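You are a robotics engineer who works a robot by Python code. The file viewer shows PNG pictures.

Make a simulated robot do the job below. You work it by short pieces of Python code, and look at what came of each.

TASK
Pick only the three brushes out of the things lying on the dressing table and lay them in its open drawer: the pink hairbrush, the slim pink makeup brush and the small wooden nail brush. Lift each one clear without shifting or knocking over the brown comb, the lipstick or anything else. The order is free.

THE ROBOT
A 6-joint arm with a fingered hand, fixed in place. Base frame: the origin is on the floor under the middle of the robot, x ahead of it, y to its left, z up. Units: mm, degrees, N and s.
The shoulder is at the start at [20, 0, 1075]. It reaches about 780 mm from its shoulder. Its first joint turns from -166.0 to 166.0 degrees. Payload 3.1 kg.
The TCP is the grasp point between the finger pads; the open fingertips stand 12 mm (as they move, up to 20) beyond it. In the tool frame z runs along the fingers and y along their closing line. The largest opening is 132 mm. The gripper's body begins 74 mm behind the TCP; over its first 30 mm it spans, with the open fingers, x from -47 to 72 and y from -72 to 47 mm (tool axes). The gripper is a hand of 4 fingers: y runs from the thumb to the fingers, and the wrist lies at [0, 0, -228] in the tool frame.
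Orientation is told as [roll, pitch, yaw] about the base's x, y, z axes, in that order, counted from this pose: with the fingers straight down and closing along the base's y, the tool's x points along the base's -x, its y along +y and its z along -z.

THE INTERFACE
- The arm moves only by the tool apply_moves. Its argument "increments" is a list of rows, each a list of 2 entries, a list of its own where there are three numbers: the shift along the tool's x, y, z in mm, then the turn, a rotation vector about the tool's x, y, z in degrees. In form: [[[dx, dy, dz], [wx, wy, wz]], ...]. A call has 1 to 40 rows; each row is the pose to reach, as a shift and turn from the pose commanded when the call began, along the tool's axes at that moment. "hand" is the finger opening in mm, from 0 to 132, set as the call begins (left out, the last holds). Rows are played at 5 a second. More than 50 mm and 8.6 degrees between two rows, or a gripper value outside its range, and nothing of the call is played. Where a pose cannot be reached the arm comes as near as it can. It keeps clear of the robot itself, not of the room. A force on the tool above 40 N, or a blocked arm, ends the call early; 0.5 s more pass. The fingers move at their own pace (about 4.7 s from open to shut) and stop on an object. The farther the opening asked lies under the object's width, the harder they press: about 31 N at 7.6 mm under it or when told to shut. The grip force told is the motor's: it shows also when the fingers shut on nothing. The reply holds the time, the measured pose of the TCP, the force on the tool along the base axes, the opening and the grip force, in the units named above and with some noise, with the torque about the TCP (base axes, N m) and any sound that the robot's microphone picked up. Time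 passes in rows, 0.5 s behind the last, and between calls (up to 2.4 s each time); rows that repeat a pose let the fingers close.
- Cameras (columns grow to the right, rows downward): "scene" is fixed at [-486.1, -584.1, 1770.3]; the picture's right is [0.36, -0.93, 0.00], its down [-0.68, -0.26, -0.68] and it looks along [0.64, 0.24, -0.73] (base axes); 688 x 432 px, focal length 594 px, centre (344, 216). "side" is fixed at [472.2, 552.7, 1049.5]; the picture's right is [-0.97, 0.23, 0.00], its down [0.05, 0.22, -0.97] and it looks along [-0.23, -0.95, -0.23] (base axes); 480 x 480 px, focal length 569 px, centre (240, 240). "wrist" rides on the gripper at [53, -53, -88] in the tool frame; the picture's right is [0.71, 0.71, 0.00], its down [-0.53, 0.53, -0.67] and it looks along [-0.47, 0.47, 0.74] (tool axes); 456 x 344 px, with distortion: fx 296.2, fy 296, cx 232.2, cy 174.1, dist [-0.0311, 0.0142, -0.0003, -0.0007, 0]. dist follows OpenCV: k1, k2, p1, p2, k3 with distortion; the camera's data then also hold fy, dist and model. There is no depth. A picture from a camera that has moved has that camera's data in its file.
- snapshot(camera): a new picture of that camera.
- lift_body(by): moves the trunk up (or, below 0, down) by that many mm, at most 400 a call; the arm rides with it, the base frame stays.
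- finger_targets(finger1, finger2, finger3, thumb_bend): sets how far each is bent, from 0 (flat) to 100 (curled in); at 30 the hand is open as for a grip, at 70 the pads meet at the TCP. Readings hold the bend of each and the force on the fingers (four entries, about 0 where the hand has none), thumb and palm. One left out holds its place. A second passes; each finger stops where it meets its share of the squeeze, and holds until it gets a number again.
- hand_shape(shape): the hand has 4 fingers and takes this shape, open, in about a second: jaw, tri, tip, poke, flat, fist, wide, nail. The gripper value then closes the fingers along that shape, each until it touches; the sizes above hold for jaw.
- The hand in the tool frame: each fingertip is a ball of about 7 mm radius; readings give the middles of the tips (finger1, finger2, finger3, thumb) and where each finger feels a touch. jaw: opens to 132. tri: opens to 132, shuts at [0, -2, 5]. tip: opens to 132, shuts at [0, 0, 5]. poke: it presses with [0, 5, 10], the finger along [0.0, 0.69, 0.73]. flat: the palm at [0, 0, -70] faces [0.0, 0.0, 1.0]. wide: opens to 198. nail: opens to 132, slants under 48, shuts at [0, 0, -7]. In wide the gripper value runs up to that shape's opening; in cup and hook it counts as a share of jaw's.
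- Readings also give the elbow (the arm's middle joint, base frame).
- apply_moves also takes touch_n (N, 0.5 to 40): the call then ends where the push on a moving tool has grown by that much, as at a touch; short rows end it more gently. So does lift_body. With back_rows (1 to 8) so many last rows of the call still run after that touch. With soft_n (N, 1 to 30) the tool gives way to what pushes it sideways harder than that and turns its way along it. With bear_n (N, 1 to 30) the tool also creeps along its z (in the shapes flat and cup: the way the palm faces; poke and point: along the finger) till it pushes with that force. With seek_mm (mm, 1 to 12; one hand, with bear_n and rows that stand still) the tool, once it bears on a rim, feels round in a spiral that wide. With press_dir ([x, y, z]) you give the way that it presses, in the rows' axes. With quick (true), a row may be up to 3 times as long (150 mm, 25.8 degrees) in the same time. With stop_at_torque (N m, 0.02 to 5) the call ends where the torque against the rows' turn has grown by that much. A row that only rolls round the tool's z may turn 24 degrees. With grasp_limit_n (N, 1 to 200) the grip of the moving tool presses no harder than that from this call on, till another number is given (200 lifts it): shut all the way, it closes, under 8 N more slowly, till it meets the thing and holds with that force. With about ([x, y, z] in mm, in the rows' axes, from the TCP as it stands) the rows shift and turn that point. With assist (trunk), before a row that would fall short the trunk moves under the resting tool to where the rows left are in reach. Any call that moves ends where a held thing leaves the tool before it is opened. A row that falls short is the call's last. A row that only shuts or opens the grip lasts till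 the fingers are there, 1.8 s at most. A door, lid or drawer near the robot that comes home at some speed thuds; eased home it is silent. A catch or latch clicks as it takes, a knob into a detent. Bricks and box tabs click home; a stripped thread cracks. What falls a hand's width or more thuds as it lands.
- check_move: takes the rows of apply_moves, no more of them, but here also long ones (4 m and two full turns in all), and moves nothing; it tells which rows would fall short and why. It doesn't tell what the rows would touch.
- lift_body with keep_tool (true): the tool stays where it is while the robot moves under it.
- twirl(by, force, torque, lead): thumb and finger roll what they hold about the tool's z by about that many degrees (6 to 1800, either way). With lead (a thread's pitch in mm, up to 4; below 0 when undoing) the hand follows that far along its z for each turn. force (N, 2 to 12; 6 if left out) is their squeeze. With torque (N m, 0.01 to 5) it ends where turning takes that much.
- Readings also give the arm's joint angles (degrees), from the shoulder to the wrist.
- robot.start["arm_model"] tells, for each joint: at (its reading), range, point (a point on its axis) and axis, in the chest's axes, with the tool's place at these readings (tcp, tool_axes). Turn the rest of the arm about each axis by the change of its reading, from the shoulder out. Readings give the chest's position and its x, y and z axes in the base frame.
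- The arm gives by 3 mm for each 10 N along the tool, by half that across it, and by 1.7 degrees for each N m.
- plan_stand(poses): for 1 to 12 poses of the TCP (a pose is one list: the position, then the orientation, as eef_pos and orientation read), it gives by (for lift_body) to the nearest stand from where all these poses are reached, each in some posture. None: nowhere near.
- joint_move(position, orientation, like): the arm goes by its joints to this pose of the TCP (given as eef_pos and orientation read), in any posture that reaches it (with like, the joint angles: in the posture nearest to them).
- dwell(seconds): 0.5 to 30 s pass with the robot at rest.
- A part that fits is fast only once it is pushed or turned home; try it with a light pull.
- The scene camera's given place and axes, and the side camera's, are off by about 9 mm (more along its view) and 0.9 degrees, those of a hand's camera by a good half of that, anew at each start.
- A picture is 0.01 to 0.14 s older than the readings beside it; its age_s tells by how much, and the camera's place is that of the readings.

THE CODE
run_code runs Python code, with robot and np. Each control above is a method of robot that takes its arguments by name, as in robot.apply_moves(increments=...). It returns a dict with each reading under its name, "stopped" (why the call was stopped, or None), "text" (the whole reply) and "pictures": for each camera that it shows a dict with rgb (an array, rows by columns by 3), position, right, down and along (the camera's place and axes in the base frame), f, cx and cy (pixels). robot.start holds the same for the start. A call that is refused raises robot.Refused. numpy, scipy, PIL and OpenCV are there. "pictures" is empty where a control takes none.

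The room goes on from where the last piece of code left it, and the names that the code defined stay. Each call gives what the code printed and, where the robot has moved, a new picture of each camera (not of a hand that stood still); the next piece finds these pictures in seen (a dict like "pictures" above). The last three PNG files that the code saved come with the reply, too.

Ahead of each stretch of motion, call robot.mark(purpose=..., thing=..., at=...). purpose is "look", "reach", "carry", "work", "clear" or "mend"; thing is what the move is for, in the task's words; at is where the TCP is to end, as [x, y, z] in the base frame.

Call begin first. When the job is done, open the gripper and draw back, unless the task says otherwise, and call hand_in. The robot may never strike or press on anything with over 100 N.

Request:
begin()

```text
The code runs in /workdir/runs/start0.
t: 0.0
eef_pos: [391.0, -76.0, 1031.5]
orientation: [-0.2, 0.1, 0.0]
force: [0.7, 0.1, 0.4]
moment: [-0.01, 0.0, -0.03]
opening: 131.8
finger_force: 0.1
shape: jaw
bend: [30.0, 30.0, 30.0, 30.0]
finger forces: [0.0, 0.1, 0.0, 0.0, 0.0, 0.0]
fingertips: [[71.6, 0.5, 4.8], [-0.3, 71.9, 5.2], [-72.2, -0.3, 5.2], [0.2, -72.7, 5.0]]
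joint angles: [11.7, 17.3, 0.0, 94.0, 0.0, 68.6, -101.7]
elbow: [133.5, -21.8, 1326.0]
trunk travel left (down, up): [-199.0, 187.0]
chest position: [-0.1, 1.2, 1073.9]
chest axes: [[1.0, -0.0004, -0.001], [0.0004, 1.0, -0.0005], [0.001, 0.0005, 1.0]]
at 0 s; pictures: scene, wrist, side
```

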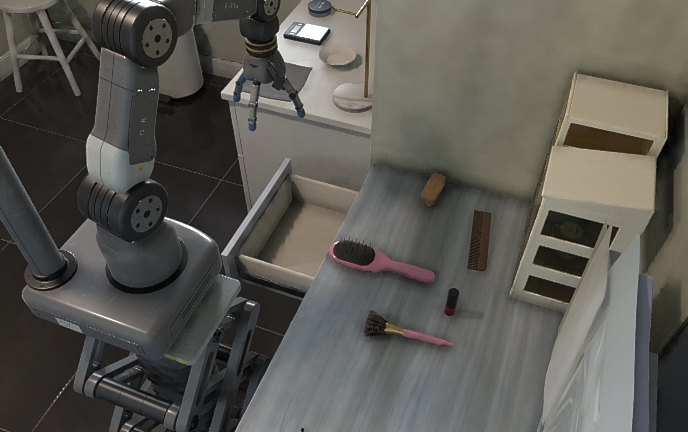

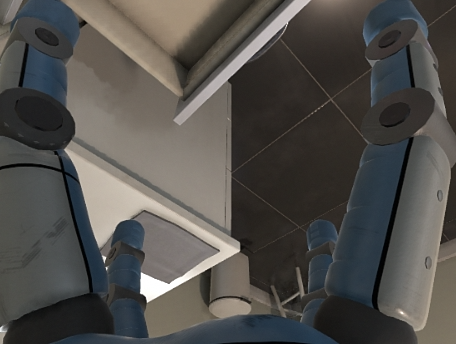

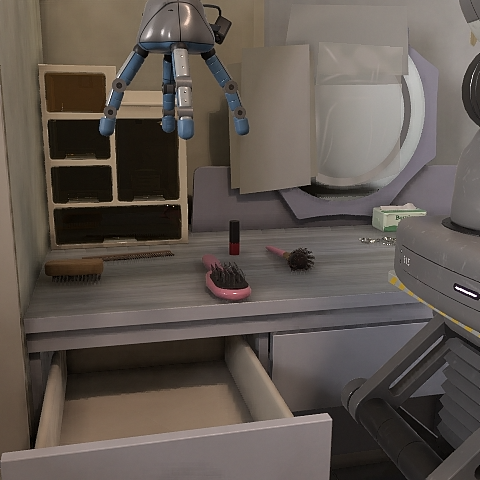

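```python
from PIL import Image
import cv2, json
S=robot.start
print({k:v for k,v in S.items() if k not in('pictures','text')})
for c,p in S['pictures'].items():
    print(c,{k:v for k,v in p.items() if k!='rgb'})
def crop(p,box,s,name,grid=0):
    im=Image.fromarray(p['rgb'] if isinstance(p,dict) else p).crop(box)
    im=im.resize((im.width*s,im.height*s),Image.BICUBIC)
    if grid:
        from PIL import ImageDraw
        d=ImageDraw.Draw(im)
        for x in range((box[0]//grid+1)*grid,box[2],grid):
            X=(x-box[0]+.5)*s; d.line([X,0,X,8],fill=(255,255,0)); d.text((X+2,8),str(x),fill=(255,255,0))
            for y in range((box[1]//grid+1)*grid,box[3],grid):
                Y=(y-box[1]+.5)*s; d.ellipse([X-1,Y-1,X+1,Y+1],fill=(0,255,255))
        for y in range((box[1]//grid+1)*grid,box[3],grid):
            Y=(y-box[1]+.5)*s; d.line([0,Y,8,Y],fill=(255,255,0)); d.text((10,Y-4),str(y),fill=(255,255,0))
    im.save(name)
P0=S['pictures']
crop(P0['scene'],(310,160,520,370),5,'a.png',20)
crop(P0['side'],(20,200,340,330),4,'b.png',20)
crop(P0['scene'],(205,140,385,320),5,'c.png',20)
```

```text
{'stopped': None, 't': 0.0, 'eef_pos': [391.0, -76.0, 1031.5], 'orientation': [-0.2, 0.1, 0.0], 'force': [0.7, 0.1, 0.4], 'moment': [-0.01, 0.0, -0.03], 'opening': 131.8, 'finger_force': 0.1, 'shape': 'jaw', 'bend': [30.0, 30.0, 30.0, 30.0], 'finger forces': [0.0, 0.1, 0.0, 0.0, 0.0, 0.0], 'fingertips': [[71.6, 0.5, 4.8], [-0.3, 71.9, 5.2], [-72.2, -0.3, 5.2], [0.2, -72.7, 5.0]], 'joint angles': [11.7, 17.3, 0.0, 94.0, 0.0, 68.6, -101.7], 'elbow': [133.5, -21.8, 1326.0], 'trunk travel left (down, up)': [-199.0, 187.0], 'chest position': [-0.1, 1.2, 1073.9], 'chest axes': [[1.0, -0.0004, -0.001], [0.0004, 1.0, -0.0005], [0.001, 0.0005, 1.0]], 'arm_model': {'at': [11.73, 17.32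, 0.0, 94.04, -0.01, 68.63, -101.71], 'range': [[-164.0, 164.0], [-84.0, 118.0], [0.0, 0.0], [2.0, 147.0], [-164.0, 164.0], [-115.0, 115.0], [-172.0, 172.0]], 'point': [[19.1, -0.5, -150.4], [19.0, -0.6, 0.7], [42.9, -5.6, 79.4], [130.2, -23.8, 253.0], [221.0, -42.7, 252.9], [388.7, -77.5, 186.1], [388.8, -77.5, 116.1]], 'axis': [[0.001, 0.0005, -1.0], [0.2033, 0.9791, 0.0007], [0.0, 0.0, 0.0], [0.2033, 0.9791, 0.0007], [0.9122, -0.1891, -0.3635], [0.2033, 0.9791, 0.0006], [0.001, 0.0004, -1.0]], 'slides': [False, False, False, False, False, False, False], 'tcp': [389.0, -77.4, -41.8], 'tool_axes': [[-1.0, 0.0003, -0.001], [0.0003, 1.0, 0.0004], [0.001, 0.0004, -1.0]]}}
scene {'position': array([-486.1, -584.1, 1770.3]), 'right': array([ 0.3558, -0.9346,  0.    ]), 'down': array([-0.684 , -0.2604, -0.6814]), 'along': array([ 0.6368,  0.2424, -0.7319]), 'f': 593.5, 'cx': 344.0, 'cy': 216.0, 'age_s': 0.098}
wrist {'position': array([ 337.6, -128.8, 1119.5]), 'right': array([-0.7069,  0.7073,  0.0009]), 'down': array([0.5269, 0.5258, 0.6679]), 'along': array([ 0.4719,  0.4725, -0.7443]), 'f': 296.2, 'cx': 232.2, 'cy': 174.1, 'fy': 296.0, 'dist': array([-0.0311,  0.0142, -0.0003, -0.0007,  0.    ]), 'model': 'radial', 'age_s': 0.094}
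side {'position': array([ 472.2,  552.7, 1049.5]), 'right': array([-0.9724,  0.2332,  0.    ]), 'down': array([ 0.0538,  0.2243, -0.973 ]), 'along': array([-0.227 , -0.9462, -0.2306]), 'f': 569.1, 'cx': 240.0, 'cy': 240.0, 'age_s': 0.109}
at 0 s; pictures: a.png, b.png, c.png
```

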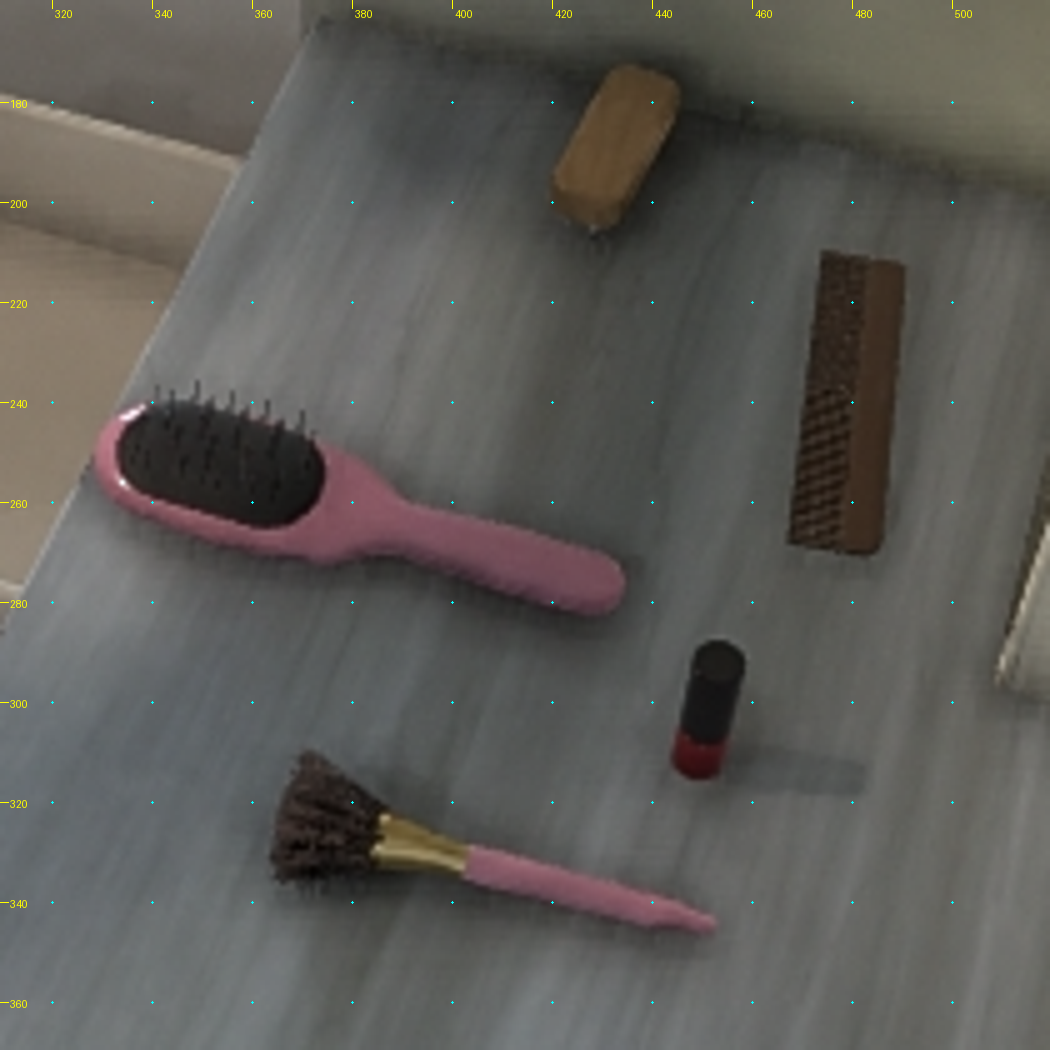

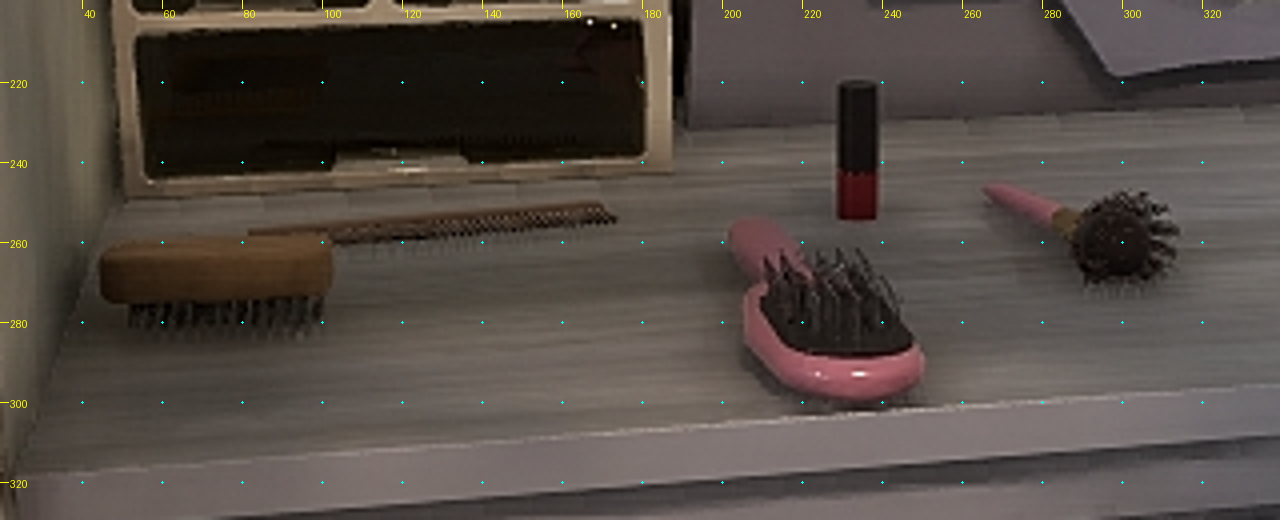

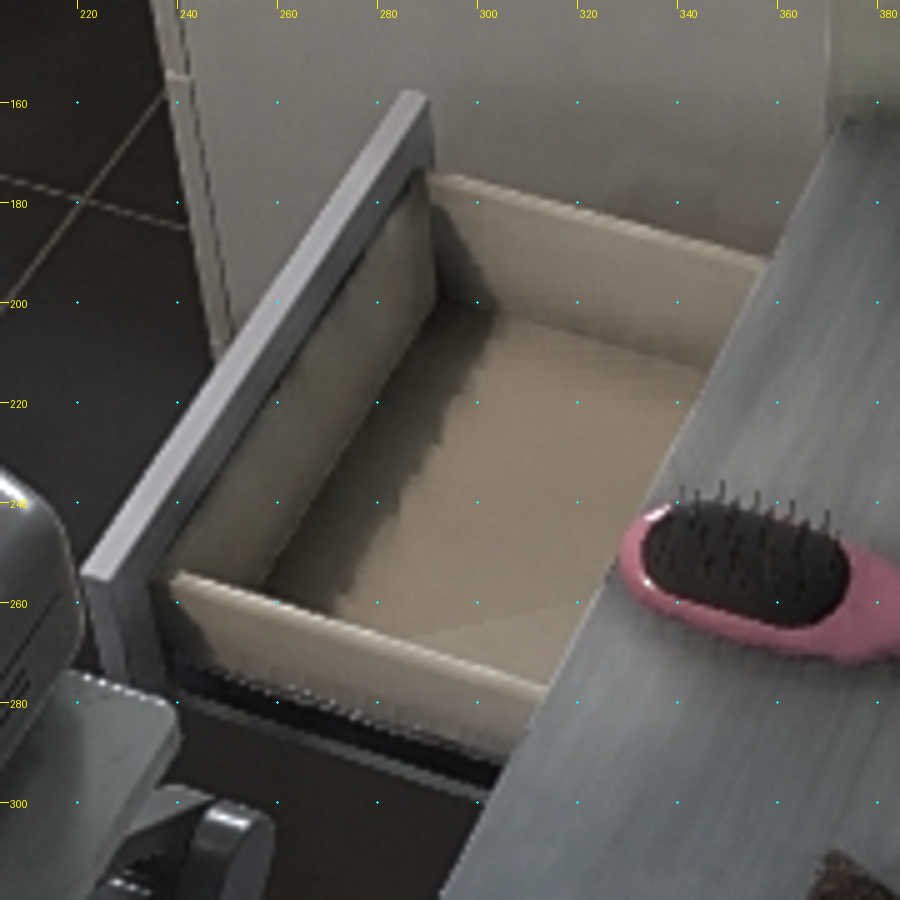

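```python
from scipy.spatial.transform import Rotation as Rot
R0=np.diag([-1.,1,-1])
def Rof(o): return Rot.from_euler('xyz',o,degrees=True).as_matrix()@R0
def ray(p,uv):
    u,v=uv
    if 'dist' in p:
        K=np.array([[p['f'],0,p['cx']],[0,p['fy'],p['cy']],[0,0,1]])
        x,y=cv2.undistortPoints(np.array([[[u,v]]],float),K,np.array(p['dist']))[0,0]
    else: x,y=(u-p['cx'])/p['f'],(v-p['cy'])/p['f']
    d=np.array(p['right'])*x+np.array(p['down'])*y+np.array(p['along'])
    return np.array(p['position'],float),d/np.linalg.norm(d)
def proj(p,X):
    d=np.array(X,float)-p['position']
    c=np.array([d@p['right'],d@p['down'],d@p['along']])
    if 'dist' in p:
        K=np.array([[p['f'],0,p['cx']],[0,p['fy'],p['cy']],[0,0,1]])
        return cv2.projectPoints(c[None],np.zeros(3),np.zeros(3),K,np.array(p['dist']))[0][0,0]
    return np.array([p['cx']+p['f']*c[0]/c[2],p['cy']+p['f']*c[1]/c[2]])
def tri(*obs):
    A=np.zeros((3,3));b=np.zeros(3);rs=[]
    for p,uv in obs:
        o,d=ray(p,uv);M=np.eye(3)-np.outer(d,d);A+=M;b+=M@o;rs.append((o,M))
    X=np.linalg.solve(A,b)
    return X.round(1),[round(float(np.linalg.norm(M@(X-o))),1) for o,M in rs]
def onz(p,uv,z):
    o,d=ray(p,uv);return (o+d*(z-o[2])/d[2]).round(1)
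Rs=Rof(S['orientation'])
tips=[np.array(S['eef_pos'])+Rs@np.array(t) for t in S['fingertips']]
for t in tips: print(t.round(1),proj(P0['scene'],t).round(1),proj(P0['side'],t).round(1),proj(P0['wrist'],t).round(1))
crop(P0['scene'],(220,60,320,140),10,'a.png',10)
crop(P0['side'],(90,90,260,150),7,'b.png',10)
crop(P0['side'],(0,290,400,480),3,'c.png',20)
```

```text
[ 319.4  -75.5 1026.8] [249.1 127.1] [241.9 126. ] [404.3  25.8]
[ 391.3   -4.1 1026. ] [234.3  99.6] [187.1 130. ] [328.3 234.3]
[ 463.2  -76.3 1026.2] [280.2  87.9] [109.7 127.7] [132.8 234.4]
[ 390.8 -148.7 1026.8] [297.4 114.5] [170.1 124.4] [53.4 21. ]
at 0 s; pictures: a.png, b.png, c.png
```

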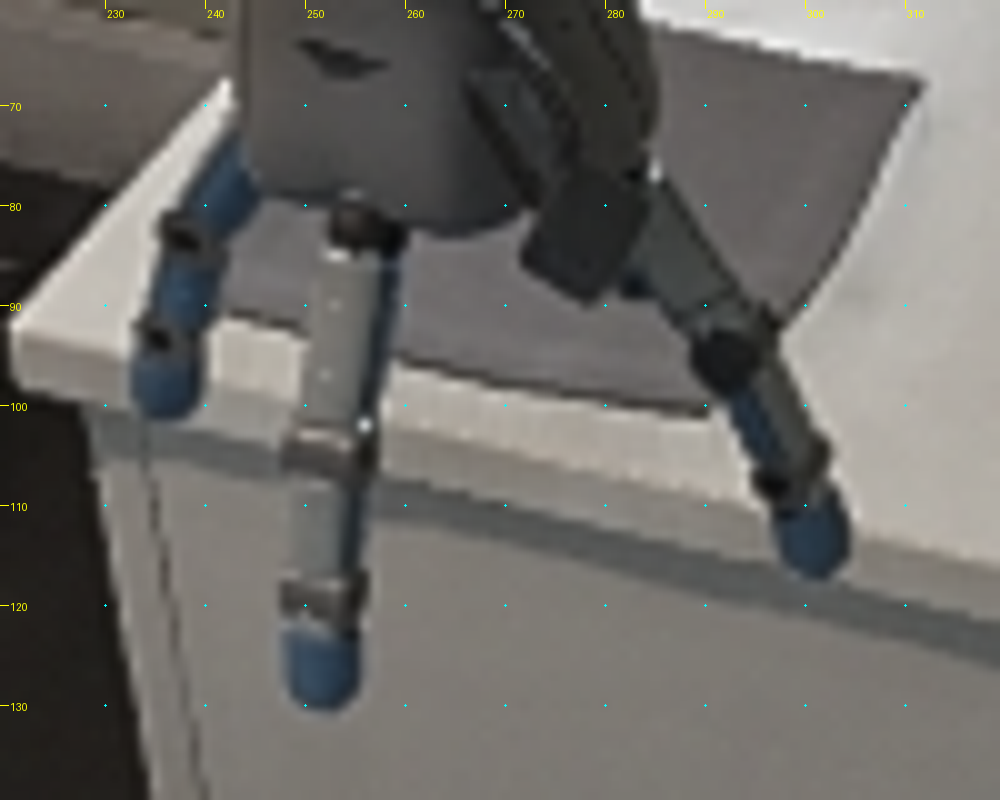

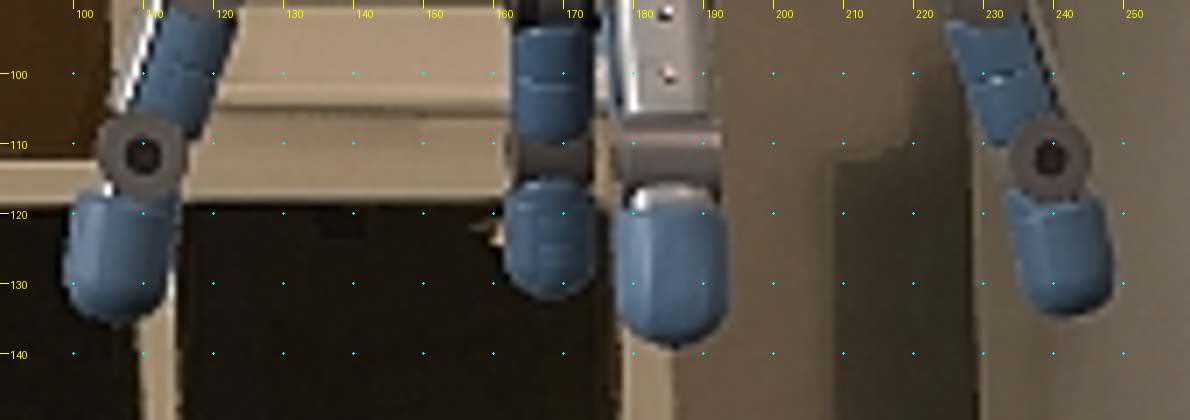

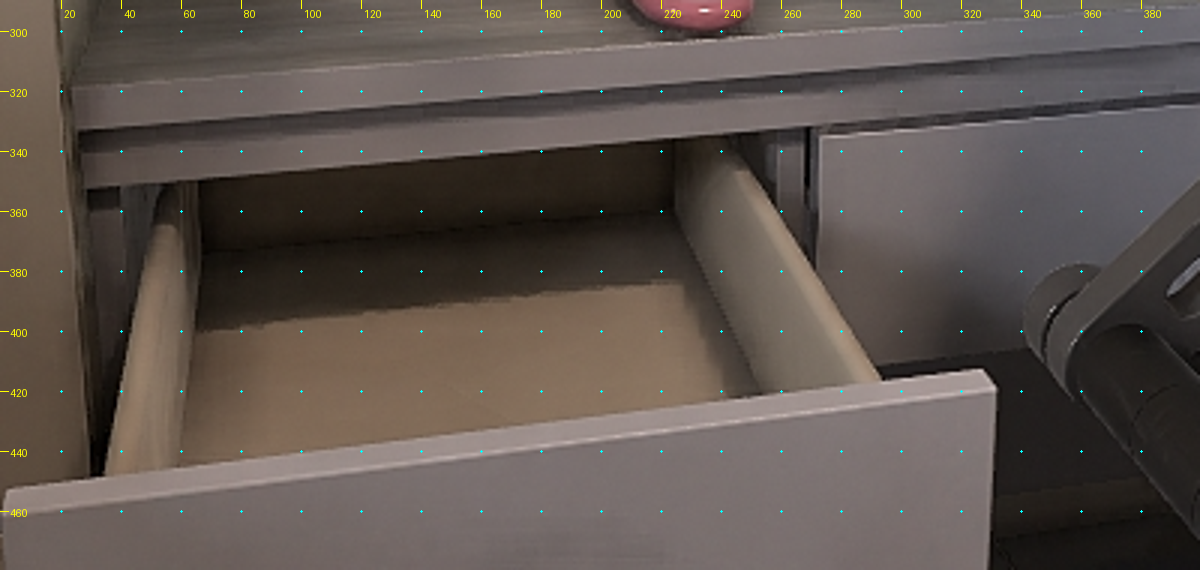

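```python
from scipy.optimize import least_squares
def adj(p,v):
    q=dict(p);R=Rot.from_rotvec(np.radians(v[3:6])).as_matrix()
    q['position']=np.array(p['position'])+v[:3]
    for k in('right','down','along'): q[k]=R@np.array(p[k])
    return q
known=[('scene',tips[0],(251.7,126.8)),('scene',tips[1],(235.8,98.0)),('scene',tips[3],(301,113.8)),
('side',tips[0],(241.8,128)),('side',tips[1],(185.4,131)),('side',tips[2],(105.8,128.7)),('side',tips[3],(168,125.8))]
shared={'liptop':{'scene':(453.2,291.6),'side':(233.9,220.5)},'lipbot':{'scene':(448.9,311.2),'side':(233.6,253.3)},
'mtip':{'scene':(452.5,344.3),'side':(265.5,246.8)},'fer':{'scene':(403,331.3),'side':(284.5,253.8)},
'd1':{'scene':(221,254),'side':(331,418.5)},'d2':{'scene':(226,255.5),'side':(326.5,412.7)},'d3':{'scene':(290,158.6),'side':(2,453)},
'comb':{'scene':(467.5,268.5),'side':(173.5,254)}}
def solve():
    names=list(shared)
    X0=[tri(*[(P0[c],uv) for c,uv in shared[n].items()])[0] for n in names]
    def res(x):
        C={'scene':adj(P0['scene'],x[:6]),'side':adj(P0['side'],x[6:12])}
        r=list(x[:12]/np.array([6,6,6,.55,.55,.55]*2))
        for c,X,uv in known: r+=list((proj(C[c],X)-uv)/0.9)
        for i,n in enumerate(names):
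            for c,uv in shared[n].items(): r+=list((proj(C[c],x[12+3*i:15+3*i])-uv)/0.7)
        return np.array(r)
    s=least_squares(res,np.r_[np.zeros(12),np.ravel(X0)])
    print(s.x[:12].round(2),s.cost)
    for i,n in enumerate(names): print(n,s.x[12+3*i:15+3*i].round(1),X0[i])
    return s.x[:6],s.x[6:12]
va,vb=solve()
SC=adj(P0['scene'],va);SD=adj(P0['side'],vb)
crop(P0['wrist'],(60,0,330,140),4,'a.png',20)
```

```text
[ 2.23  4.43 -2.78 -0.09  0.03  0.18 -1.63 -6.47 -0.04 -0.06  0.35 -0.11] 5.467389105328618
liptop [ 220.2 -536.   829. ] [ 223.3 -540.8  824.6]
lipbot [ 220.5 -536.4  761.5] [ 224.  -541.1  756.4]
mtip [ 146.6 -561.6  765.1] [ 149.5 -566.2  759.7]
fer [ 135.6 -465.6  773.4] [ 138.5 -469.2  768.3]
d1 [227.9  -2.8 700.6] [231.8  -2.4 695.8]
d2 [228.1 -15.8 700.6] [232.  -15.5 695.8]
d3 [584.1 -14.6 702.2] [591.7 -16.5 697.9]
comb [ 339.9 -547.1  763.6] [ 344.3 -552.3  758.9]
at 0 s; pictures: a.png
```

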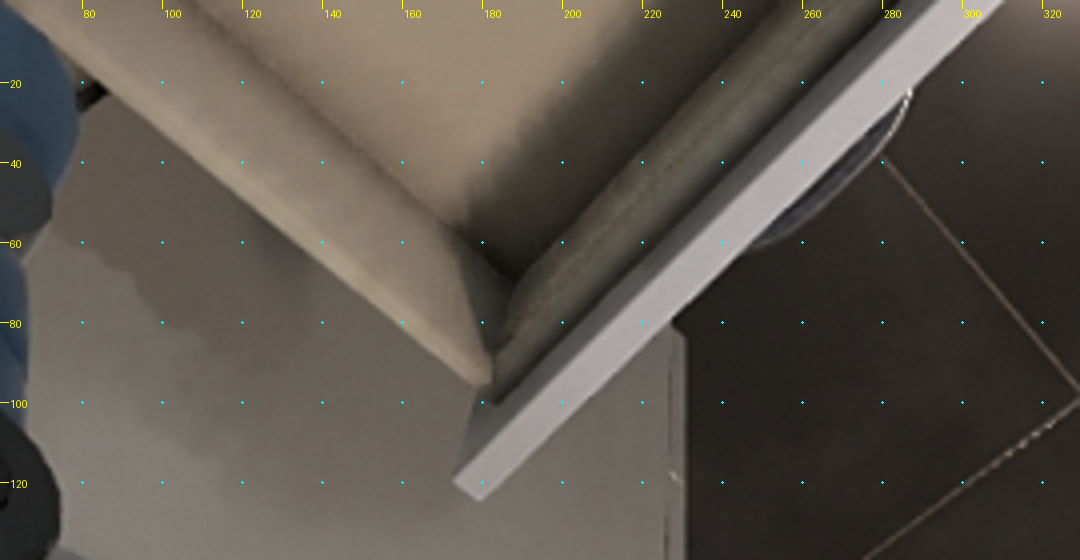

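```python
W0=P0['wrist']
print('d3 in wrist',proj(W0,[584.1,-14.6,702.2]),'seen (172.5,119.5)')
print('floor corner',tri((SC,(292.3,199.5)),(W0,(189.5,70))))
print('top corner',tri((SC,(290.5,175)),(W0,(182,92))))
print('d3',tri((SC,(290,158.6)),(W0,(172.5,119.5))))
for z in (755,760,765):
    print(z,'edge scene',onz(SC,(373,164),z),onz(SC,(293,318),z),'side',onz(SD,(24,319),z),onz(SD,(339,295.5),z))
for z in (660,670,680):
    print(z,'wall -x top scene',onz(SC,(240,254),z),onz(SC,(313,277),z),'side',onz(SD,(243,339),z),onz(SD,(291,415),z))
    print(z,'wall +x top scene',onz(SC,(292,174.5),z),onz(SC,(357,192),z),'side',onz(SD,(55,362),z),onz(SD,(37,447),z))
for z in (585,595,605,615):
    print(z,'floor +x scene',onz(SC,(292.3,199.5),z),onz(SC,(345,214),z),'side',onz(SD,(66,374),z),onz(SD,(58,443),z),'-x',onz(SD,(224,359),z),onz(SD,(254,420),z))
def plan(p,z,xr,yr,s,name,g=50):
    # image: right=-y, up=+x
    ys=np.arange(yr[1],yr[0],-1/s);xs=np.arange(xr[1],xr[0],-1/s)
    Y,X=np.meshgrid(ys,xs);D=np.stack([X,Y,np.full_like(X,z)],-1)-p['position']
    a=D@p['along'];x=(D@p['right'])/a;y=(D@p['down'])/a
    if 'dist' in p:
        k1,k2,p1,p2,k3=p['dist'];r2=x*x+y*y;f=1+k1*r2+k2*r2*r2
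        x,y=x*f+2*p1*x*y+p2*(r2+2*x*x),y*f+p1*(r2+2*y*y)+2*p2*x*y
    u=p['cx']+p['f']*x;v=p['cy']+p.get('fy',p['f'])*y
    u[a<=0]=-10
    im=cv2.remap(p['rgb'],u.astype(np.float32),v.astype(np.float32),cv2.INTER_CUBIC)
    im=np.ascontiguousarray((255*(im/255.)**0.75).astype(np.uint8))
    for xx in range(int(np.ceil(xr[0]/g)*g),xr[1]+1,g):
        r=int((xr[1]-xx)*s);cv2.putText(im,str(xx),(2,r),0,.4,(255,255,0),1)
        for yy in range(int(np.ceil(yr[0]/g)*g),yr[1]+1,g):
            c=int((yr[1]-yy)*s);cv2.drawMarker(im,(c,r),(0,255,255),0,5,1)
    for yy in range(int(np.ceil(yr[0]/g)*g),yr[1]+1,g):
        c=int((yr[1]-yy)*s);cv2.putText(im,str(yy),(c-15,12),0,.4,(255,255,0),1)
    Image.fromarray(im).save(name)
plan(SC,775,(60,660),(-700,-220),1.8,'a.png')
plan(SC,795,(440,660),(-520,-300),4,'b.png',20)
print('nail top', [onz(SC,uv,795) for uv in [(420.5,194.5),(432.5,199),(445.5,176.5),(434,172.5)]])
for z in (790,795,800): print([onz(SD,uv,z) for uv in [(45,263),(102,261),(48,260),(101,257.5)]])
print('wall',onz(SC,(373,164),760),onz(SC,(515,199),760),onz(SD,(24,315),760),onz(SD,(48,252),760))
```

```text
d3 in wrist [174.4792471  119.53908685] seen (172.5,119.5)
floor corner (array([550.3, -28.3, 583.1]), [0.6, 0.6])
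top corner (array([548.2, -31.3, 679.8]), [0.0, 0.0])
d3 (array([584.9, -16.2, 703.2]), [1.3, 1.3])
755 edge scene [ 589.1 -247.4  755. ] [  96.9 -248.1  755. ] side [ 587.7 -262.9  755. ] [ 109.9 -261.2  755. ]
760 edge scene [ 583.8 -249.1  760. ] [  94.  -249.7  760. ] side [ 585.7 -249.2  760. ] [ 116.  -247.5  760. ]
765 edge scene [ 578.5 -250.7  765. ] [  91.2 -251.4  765. ] side [ 583.7 -235.4  765. ] [ 122.1 -233.8  765. ]
660 wall -x top scene [270.8 -23.3 660. ] [ 270.5 -214.   660. ] side [ 248.2 -341.4  660. ] [247.1 -86.6 660. ]
660 wall +x top scene [570.2 -24.3 660. ] [ 570.4 -212.8  660. ] side [ 555.9 -318.9  660. ] [559.9 -86.1 660. ]
670 wall -x top scene [264.  -28.3 670. ] [ 263.7 -217.3  670. ] side [ 253.9 -318.6  670. ] [252.8 -70.3 670. ]
670 wall +x top scene [560.7 -29.3 670. ] [ 560.9 -216.1  670. ] side [ 553.7 -296.7  670. ] [557.6 -69.9 670. ]
680 wall -x top scene [257.2 -33.4 680. ] [ 256.9 -220.6  680. ] side [ 259.6 -295.8  680. ] [258.5 -54.1 680. ]
680 wall +x top scene [551.1 -34.3 680. ] [ 551.4 -219.4  680. ] side [ 551.5 -274.5  680. ] [555.3 -53.6 680. ]
585 floor +x scene [549.  -29.7 585. ] [ 550.1 -186.8  585. ] side [ 549.8 -430.3  585. ] [ 549.3 -211.4  585. ] -x [ 263.2 -428.   585. ] [ 263.6 -207.4  585. ]
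595 floor +x scene [540.2 -34.3 595. ] [ 541.4 -190.1  595. ] side [ 548.1 -409.3  595. ] [ 547.6 -195.1  595. ] -x [ 267.7 -407.   595. ] [ 268.  -191.2  595. ]
605 floor +x scene [531.5 -39.  605. ] [ 532.6 -193.4  605. ] side [ 546.4 -388.3  605. ] [ 545.9 -178.8  605. ] -x [ 272.2 -386.1  605. ] [ 272.5 -174.9  605. ]
615 floor +x scene [522.8 -43.6 615. ] [ 523.9 -196.7  615. ] side [ 544.7 -367.2  615. ] [ 544.2 -162.4  615. ] -x [ 276.6 -365.1  615. ] [ 276.9 -158.7  615. ]
nail top [array([ 487.1, -397.5,  795. ]), array([ 483. , -427.3,  795. ]), array([ 567.1, -436.4,  795. ]), array([ 570.8, -407.1,  795. ])]
[array([ 571.4, -433.6,  790. ]), array([ 477.6, -426. ,  790. ]), array([ 568.1, -452.6,  790. ]), array([ 479.2, -450.2,  790. ])]
[array([ 569.5, -414.7,  795. ]), array([ 477.5, -407.3,  795. ]), array([ 566.2, -433.4,  795. ]), array([ 479., -431.,  795.])]
[array([ 567.5, -395.8,  800. ]), array([ 477.4, -388.6,  800. ]), array([ 564.4, -414.1,  800. ]), array([ 478.9, -411.8,  800. ])]
wall [ 583.8 -249.1  760. ] [ 588.5 -605.2  760. ] [ 587.6 -265.6  760. ] [ 584.6 -632.6  760. ]
at 0 s; pictures: a.png, b.png
```

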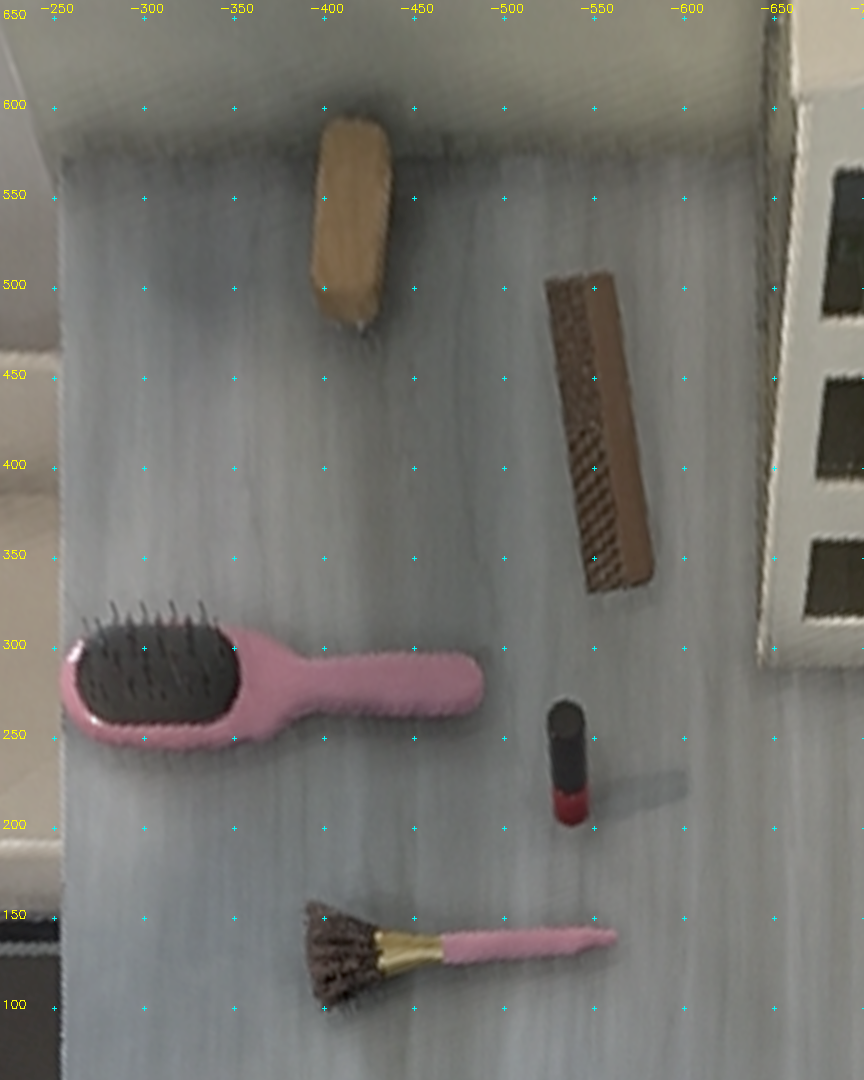

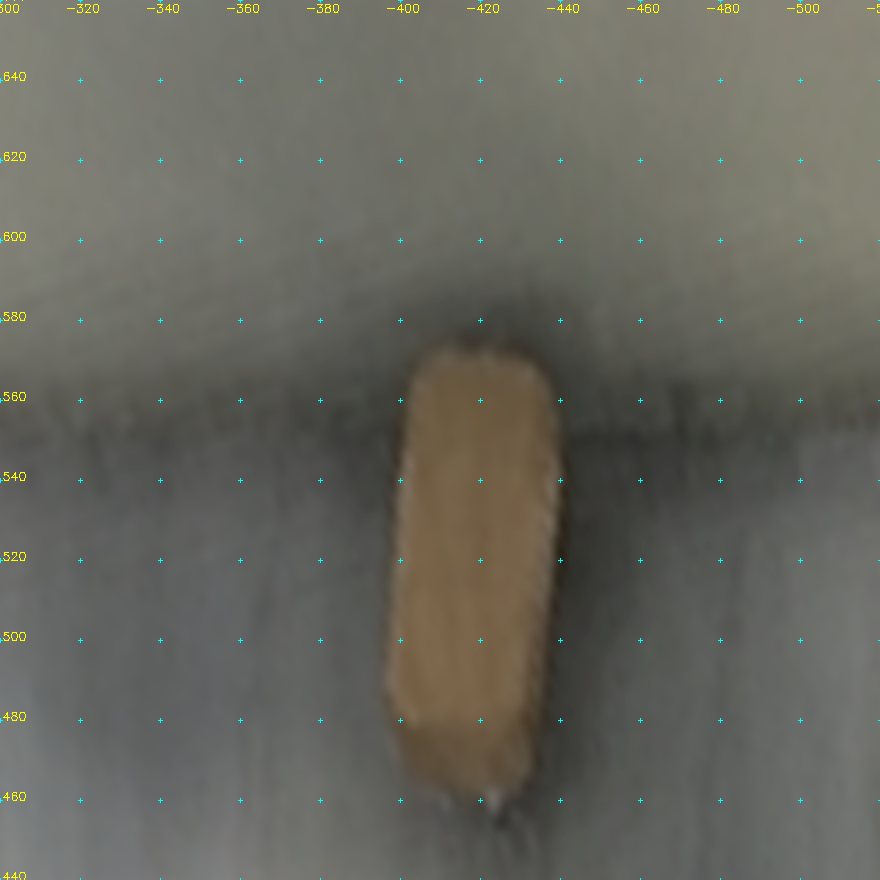

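```python
AM=S['arm_model']
def fk(q,chest=(0,1.2,1073.9)):
    T=np.eye(4);pts=[]
    for i in range(7):
        a=np.array(AM['axis'][i]);p=np.array(AM['point'][i])
        pts.append((T@np.r_[p,1])[:3]+chest)
        if np.linalg.norm(a)<.5: continue
        R=Rot.from_rotvec(a/np.linalg.norm(a)*np.radians(q[i]-AM['at'][i])).as_matrix()
        M=np.eye(4);M[:3,:3]=R;M[:3,3]=p-R@p;T=T@M
    return (T@np.r_[AM['tcp'],1])[:3]+chest,T[:3,:3]@np.array(AM['tool_axes']).T,pts
def ik(p,R,q0,cz=1073.9):
    idx=[0,1,3,4,5,6];lo=np.array([AM['range'][i][0] for i in idx]);hi=np.array([AM['range'][i][1] for i in idx])
    def f(x):
        q=np.zeros(7);q[idx]=x;P,Q,_=fk(q,(0,1.2,cz))
        return np.r_[P-p,200*Rot.from_matrix(Q@R.T).as_rotvec()]
    s=least_squares(f,np.clip(np.array(q0)[idx],lo+.1,hi-.1),bounds=(lo,hi));q=np.zeros(7);q[idx]=s.x
    return q.round(1),round(float(np.linalg.norm(s.fun)),1)
def oof(R): return Rot.from_matrix(R@R0.T).as_euler('xyz',degrees=True).round(2)
q0=S['joint angles']
for o in ([0,0,-4],[0,-45,-4],[-8,-35,-4],[-10,-30,-4],[-12,-28,-4],[-15,-25,-4]):
    R=Rof(o);p=np.array([508,-416,795.])
    print(o,R[:,2].round(2),[ik(p,R,q0,cz) for cz in (1074,1000)],robot.plan_stand(poses=[list(p)+o])['text'])
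for p,o in [([279,-375,775],[0,0,-45]),([279,-375,775],[0,0,45]),([135,-465,775],[0,0,-45]),([135,-465,775],[0,0,45]),([405,-180,600],[0,0,-45]),([405,-180,600],[0,0,135]),([480,-95,620],[-8,-35,0])]:
    print(p,o,[ik(np.array(p,float),Rof(o),q0,cz) for cz in (1074,1000)],(Rof(o)@[53,-53,-88]).round())
```

```text
[0, 0, -4] [ 0.  0. -1.] [(array([ 4.040e+01,  8.870e+01,  0.000e+00,  1.410e+01, -1.000e-01,
        6.390e+01, -1.264e+02]), 63.8), (array([ 4.040e+01,  8.150e+01,  0.000e+00,  1.410e+01, -1.000e-01,
        7.120e+01, -1.264e+02]), 62.0)] by: None
[0, -45, -4] [ 0.71 -0.05 -0.71] [(array([  50.9,   85.7,    0. ,   33.7,   52.3,   40.6, -172. ]), 5.2), (array([  50.9,   71.1,    0. ,   47.7,   52.5,   40.4, -172. ]), 1.9)] by: -100.0
[-8, -35, -4] [ 0.56 -0.18 -0.81] [(array([  46.1,   78.5,    0. ,   44. ,   34.1,   29.5, -155.4]), 0.0), (array([  46.1,   67.5,    0. ,   50. ,   29.8,   33.8, -150.3]), 0.0)] by: -100.0
[-10, -30, -4] [ 0.48 -0.21 -0.85] [(array([  44.2,   80.1,    0. ,   38.6,   19.7,   33.2, -141.4]), 0.0), (array([  44.2,   69.2,    0. ,   44.5,   17.5,   37.9, -138.6]), 0.0)] by: None
[-12, -28, -4] [ 0.44 -0.24 -0.86] [(array([  43. ,   80. ,    0. ,   38.1,   13.4,   33.2, -135.4]), 0.0), (array([  43. ,   69.3,    0. ,   43.8,   11.9,   38.1, -133.5]), 0.0)] by: None
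[-15, -25, -4] [ 0.39 -0.29 -0.88] [(array([  41.3,   80.5,    0. ,   36.5,    4.1,   34.3, -126.8]), 0.0), (array([  41.3,   69.8,    0. ,   42.2,    3.6,   39.3, -126.2]), 0.0)] by: None
[279, -375, 775] [0, 0, -45] [(array([ 5.530e+01,  5.960e+01,  0.000e+00,  7.930e+01, -1.000e-01,
        4.100e+01, -1.002e+02]), 0.0), (array([ 5.530e+01,  4.940e+01,  0.000e+00,  8.150e+01, -1.000e-01,
        4.920e+01, -1.002e+02]), 0.0)] [-75.   0.  88.]
[279, -375, 775] [0, 0, 45] [(array([  50.9,   57.9,    0. ,   84.3,  -12.5,   36.1, -172. ]), 30.8), (array([  50.3,   47.5,    0. ,   86.4,  -11.5,   44.4, -172. ]), 35.3)] [  0. -75.  88.]
[135, -465, 775] [0, 0, -45] [(array([ 7.60e+01,  6.38e+01,  0.00e+00,  6.99e+01, -1.00e-01,  4.62e+01,
       -1.21e+02]), 0.0), (array([ 7.60e+01,  5.39e+01,  0.00e+00,  7.23e+01, -1.00e-01,  5.38e+01,
       -1.21e+02]), 0.0)] [-75.   0.  88.]
[135, -465, 775] [0, 0, 45] [(array([  69.1,   56.8,    0. ,   90.8,  -30.6,   25. , -172. ]), 61.9), (array([  67.5,   46.1,    0. ,   94. ,  -28.3,   32.6, -172. ]), 71.5)] [  0. -75.  88.]
[405, -180, 600] [0, 0, -45] [(array([ 25.1,  87.1,   0. ,  66.6,  -0.1,  26.3, -70. ]), 0.0), (array([ 25.1,  72.3,   0. ,  80.3,  -0.1,  27.4, -70. ]), 0.0)] [-75.   0.  88.]
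[405, -180, 600] [0, 0, 135] [(array([  28.1,   85.2,    0. ,   72.5, -164. ,  -20.1,  -88. ]), 22.1), (array([  28.3,   70.8,    0. ,   85.4, -164. ,  -21.7,  -88.1]), 23.3)] [75. -0. 88.]
[480, -95, 620] [-8, -35, 0] [(array([  10.9,   84. ,    0. ,   90.2,    3.4,  -30. , -101.9]), 0.0), (array([  10.9,   69. ,    0. ,  103.5,    3.6,  -28.2, -102.1]), 0.0)] [-98. -40.  47.]
at 0 s; pictures: scene, wrist, side
```

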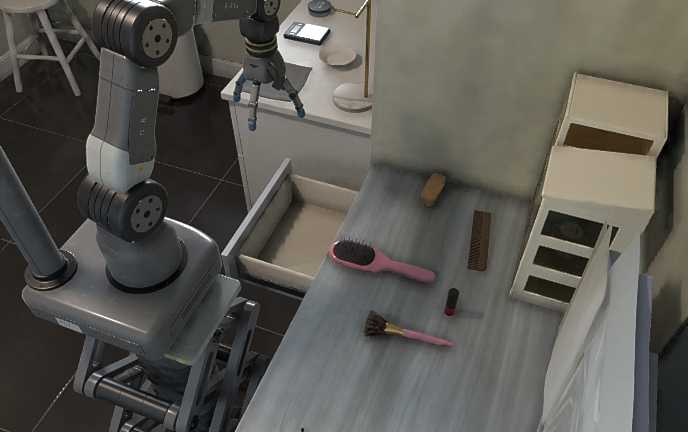

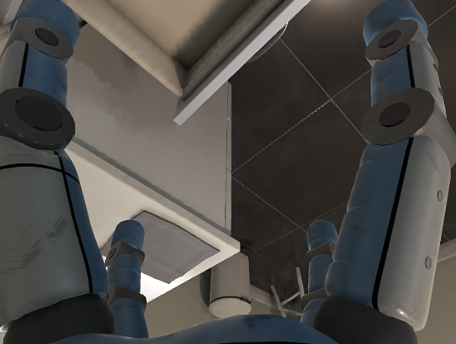

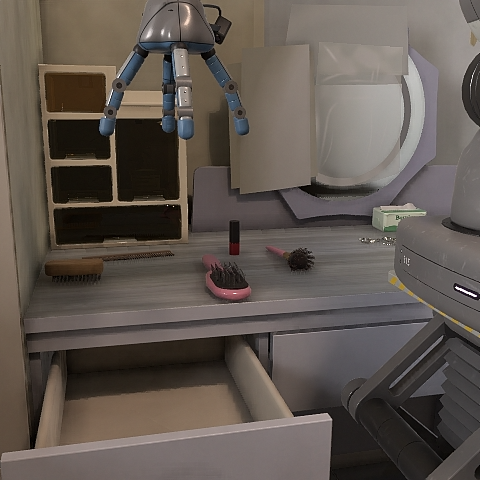

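```python
np.set_printoptions(suppress=True,linewidth=160)
cmd={'p':np.array(S['eef_pos'],float),'R':Rof([0,0,0])}
def rows_of(poses):
    return [[list(map(float,cmd['R'].T@(np.array(p)-cmd['p']))),list(map(float,Rot.from_matrix(cmd['R'].T@R).as_rotvec(degrees=True)))] for p,R in poses]
for o in ([-5,-40,-4],[-8,-40,-4],[-8,-35,-4],[-10,-30,-4],[-15,-25,-4]):
    R=Rof(o)
    print(o,robot.check_move(increments=rows_of([([450,-400,880],R),([508,-416,795],R),([505,-414,850],R)]))['text'])
for p,o in [([279,-375,775],[0,0,-45]),([135,-465,775],[0,0,-45]),([405,-180,600],[0,0,45]),([405,-180,600],[0,0,-135]),([480,-95,620],[-8,-35,0])]:
    print(p,o,robot.check_move(increments=rows_of([(np.array(p)+[0,0,200],Rof(o)),(p,Rof(o))]))['text'],robot.plan_stand(poses=[p+o])['text'])
```

```text
[-5, -40, -4] would fall short: row 1, 2 (row 1: joint 6 at its end (1 is at the shoulder); short by 43.0 mm and 5.0 degrees; another posture of the arm reaches the last pose; with assist the robot looks for a place from which the rows are in reach)
fingertips at the last pose, as now bent (base frame): [[452.0, -412.0, 800.0], [516.0, -344.0, 842.0], [562.0, -419.0, 893.0], [498.0, -488.0, 852.0]]
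[-8, -40, -4] would fall short: row 1, 2 (row 1: joint 6 at its end (1 is at the shoulder); short by 45.0 mm and 6.0 degrees; another posture of the arm reaches the last pose; with assist the robot looks for a place from which the rows are in reach)
fingertips at the last pose, as now bent (base frame): [[452.0, -412.0, 800.0], [518.0, -345.0, 839.0], [562.0, -420.0, 893.0], [495.0, -487.0, 855.0]]
[-8, -35, -4] every row is in reach
fingertips at the last pose, as now bent (base frame): [[448.0, -412.0, 805.0], [517.0, -345.0, 838.0], [565.0, -420.0, 888.0], [496.0, -487.0, 855.0]]
[-10, -30, -4] every row is in reach
fingertips at the last pose, as now bent (base frame): [[444.0, -412.0, 810.0], [517.0, -346.0, 835.0], [568.0, -420.0, 882.0], [495.0, -487.0, 857.0]]
[-15, -25, -4] every row is in reach
fingertips at the last pose, as now bent (base frame): [[441.0, -412.0, 816.0], [519.0, -348.0, 829.0], [571.0, -421.0, 877.0], [493.0, -486.0, 863.0]]
[279, -375, 775] [0, 0, -45] every row is in reach
fingertips at the last pose, as now bent (base frame): [[227.0, -325.0, 770.0], [329.0, -325.0, 770.0], [329.0, -427.0, 771.0], [226.0, -427.0, 770.0]] by: -100.0
[135, -465, 775] [0, 0, -45] every row is in reach
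fingertips at the last pose, as now bent (base frame): [[83.0, -415.0, 770.0], [185.0, -415.0, 770.0], [185.0, -517.0, 771.0], [82.0, -517.0, 770.0]] by: 0.0
[405, -180, 600] [0, 0, 45] every row is in reach
fingertips at the last pose, as now bent (base frame): [[353.0, -232.0, 595.0], [353.0, -130.0, 595.0], [455.0, -130.0, 595.0], [456.0, -233.0, 595.0]] by: -100.0
[405, -180, 600] [0, 0, -135] every row is in reach
fingertips at the last pose, as now bent (base frame): [[455.0, -130.0, 595.0], [455.0, -232.0, 595.0], [353.0, -232.0, 595.0], [352.0, -129.0, 595.0]] by: -100.0
[480, -95, 620] [-8, -35, 0] would fall short: row 1, 2 (row 1: the arm can't take that pose from this posture; short by 50.0 mm and 8.0 degrees; another posture of the arm reaches the last pose; with assist the robot looks for a place from which the rows are in reach)
fingertips at the last pose, as now bent (base frame): [[423.0, -97.0, 575.0], [488.0, -25.0, 608.0], [541.0, -97.0, 658.0], [476.0, -169.0, 625.0]] by: 0.0
at 0 s; pictures: scene, wrist, side
```

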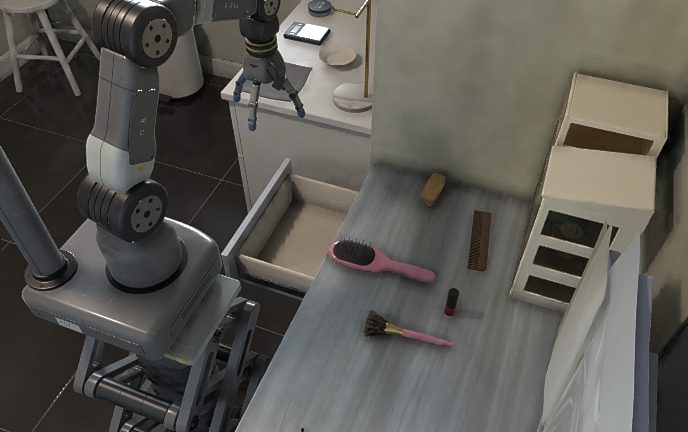

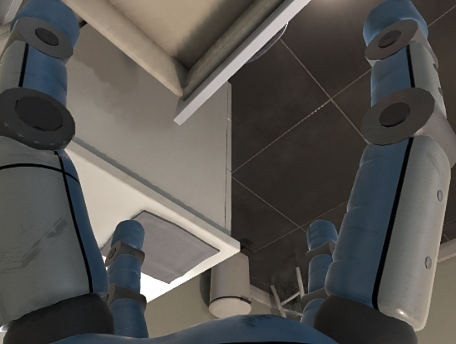

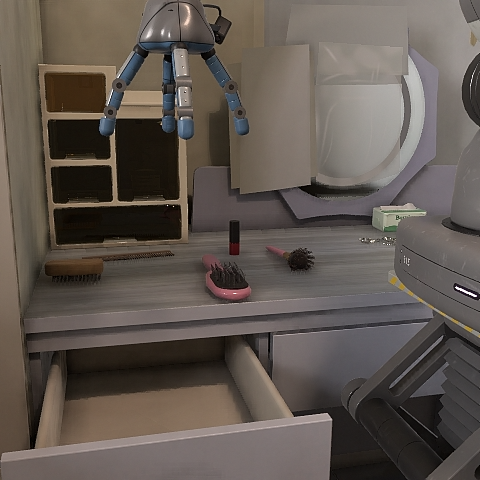

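```python
robot.mark(purpose="reach",thing="small wooden nail brush",at=[508,-416,795])
r=robot.finger_targets(finger1=100,finger2=42,finger3=100,thumb_bend=42)
print(r['text'])
s=robot.snapshot(camera='side');print(s['text'])
crop(s['pictures']['side'],(90,0,260,150),6,'a.png',10)
```

```text
t: 2.0
eef_pos: [390.1, -77.8, 1032.3]
orientation: [-0.3, 0.1, -0.1]
force: [0.5, -0.2, -1.3]
mean force: [0.04, -0.05, 0.08]
moment: [0.01, -0.02, 0.0]
opening: 38.7
finger_force: 0.1
shape: fingers
bend: [74.0, 42.0, 74.0, 43.0]
finger forces: [0.0, 0.0, 0.1, 0.0, 0.0, 0.1]
fingertips: [[3.4, 0.4, -1.7], [0.0, 53.0, 5.2], [-3.8, 0.2, -1.9], [-0.4, -53.3, 5.7]]
joint angles: [11.8, 17.1, 0.0, 94.1, 0.0, 68.9, -101.8]
elbow: [129.7, -23.7, 1328.3]
trunk travel left (down, up): [-199.0, 187.0]
chest position: [0.0, 1.1, 1073.9]
chest axes: [[1.0, 0.0, -0.001], [0.0, 1.0, -0.0005], [0.001, 0.0005, 1.0]]
taken
at 2 s; pictures: scene, wrist, side, a.png
```

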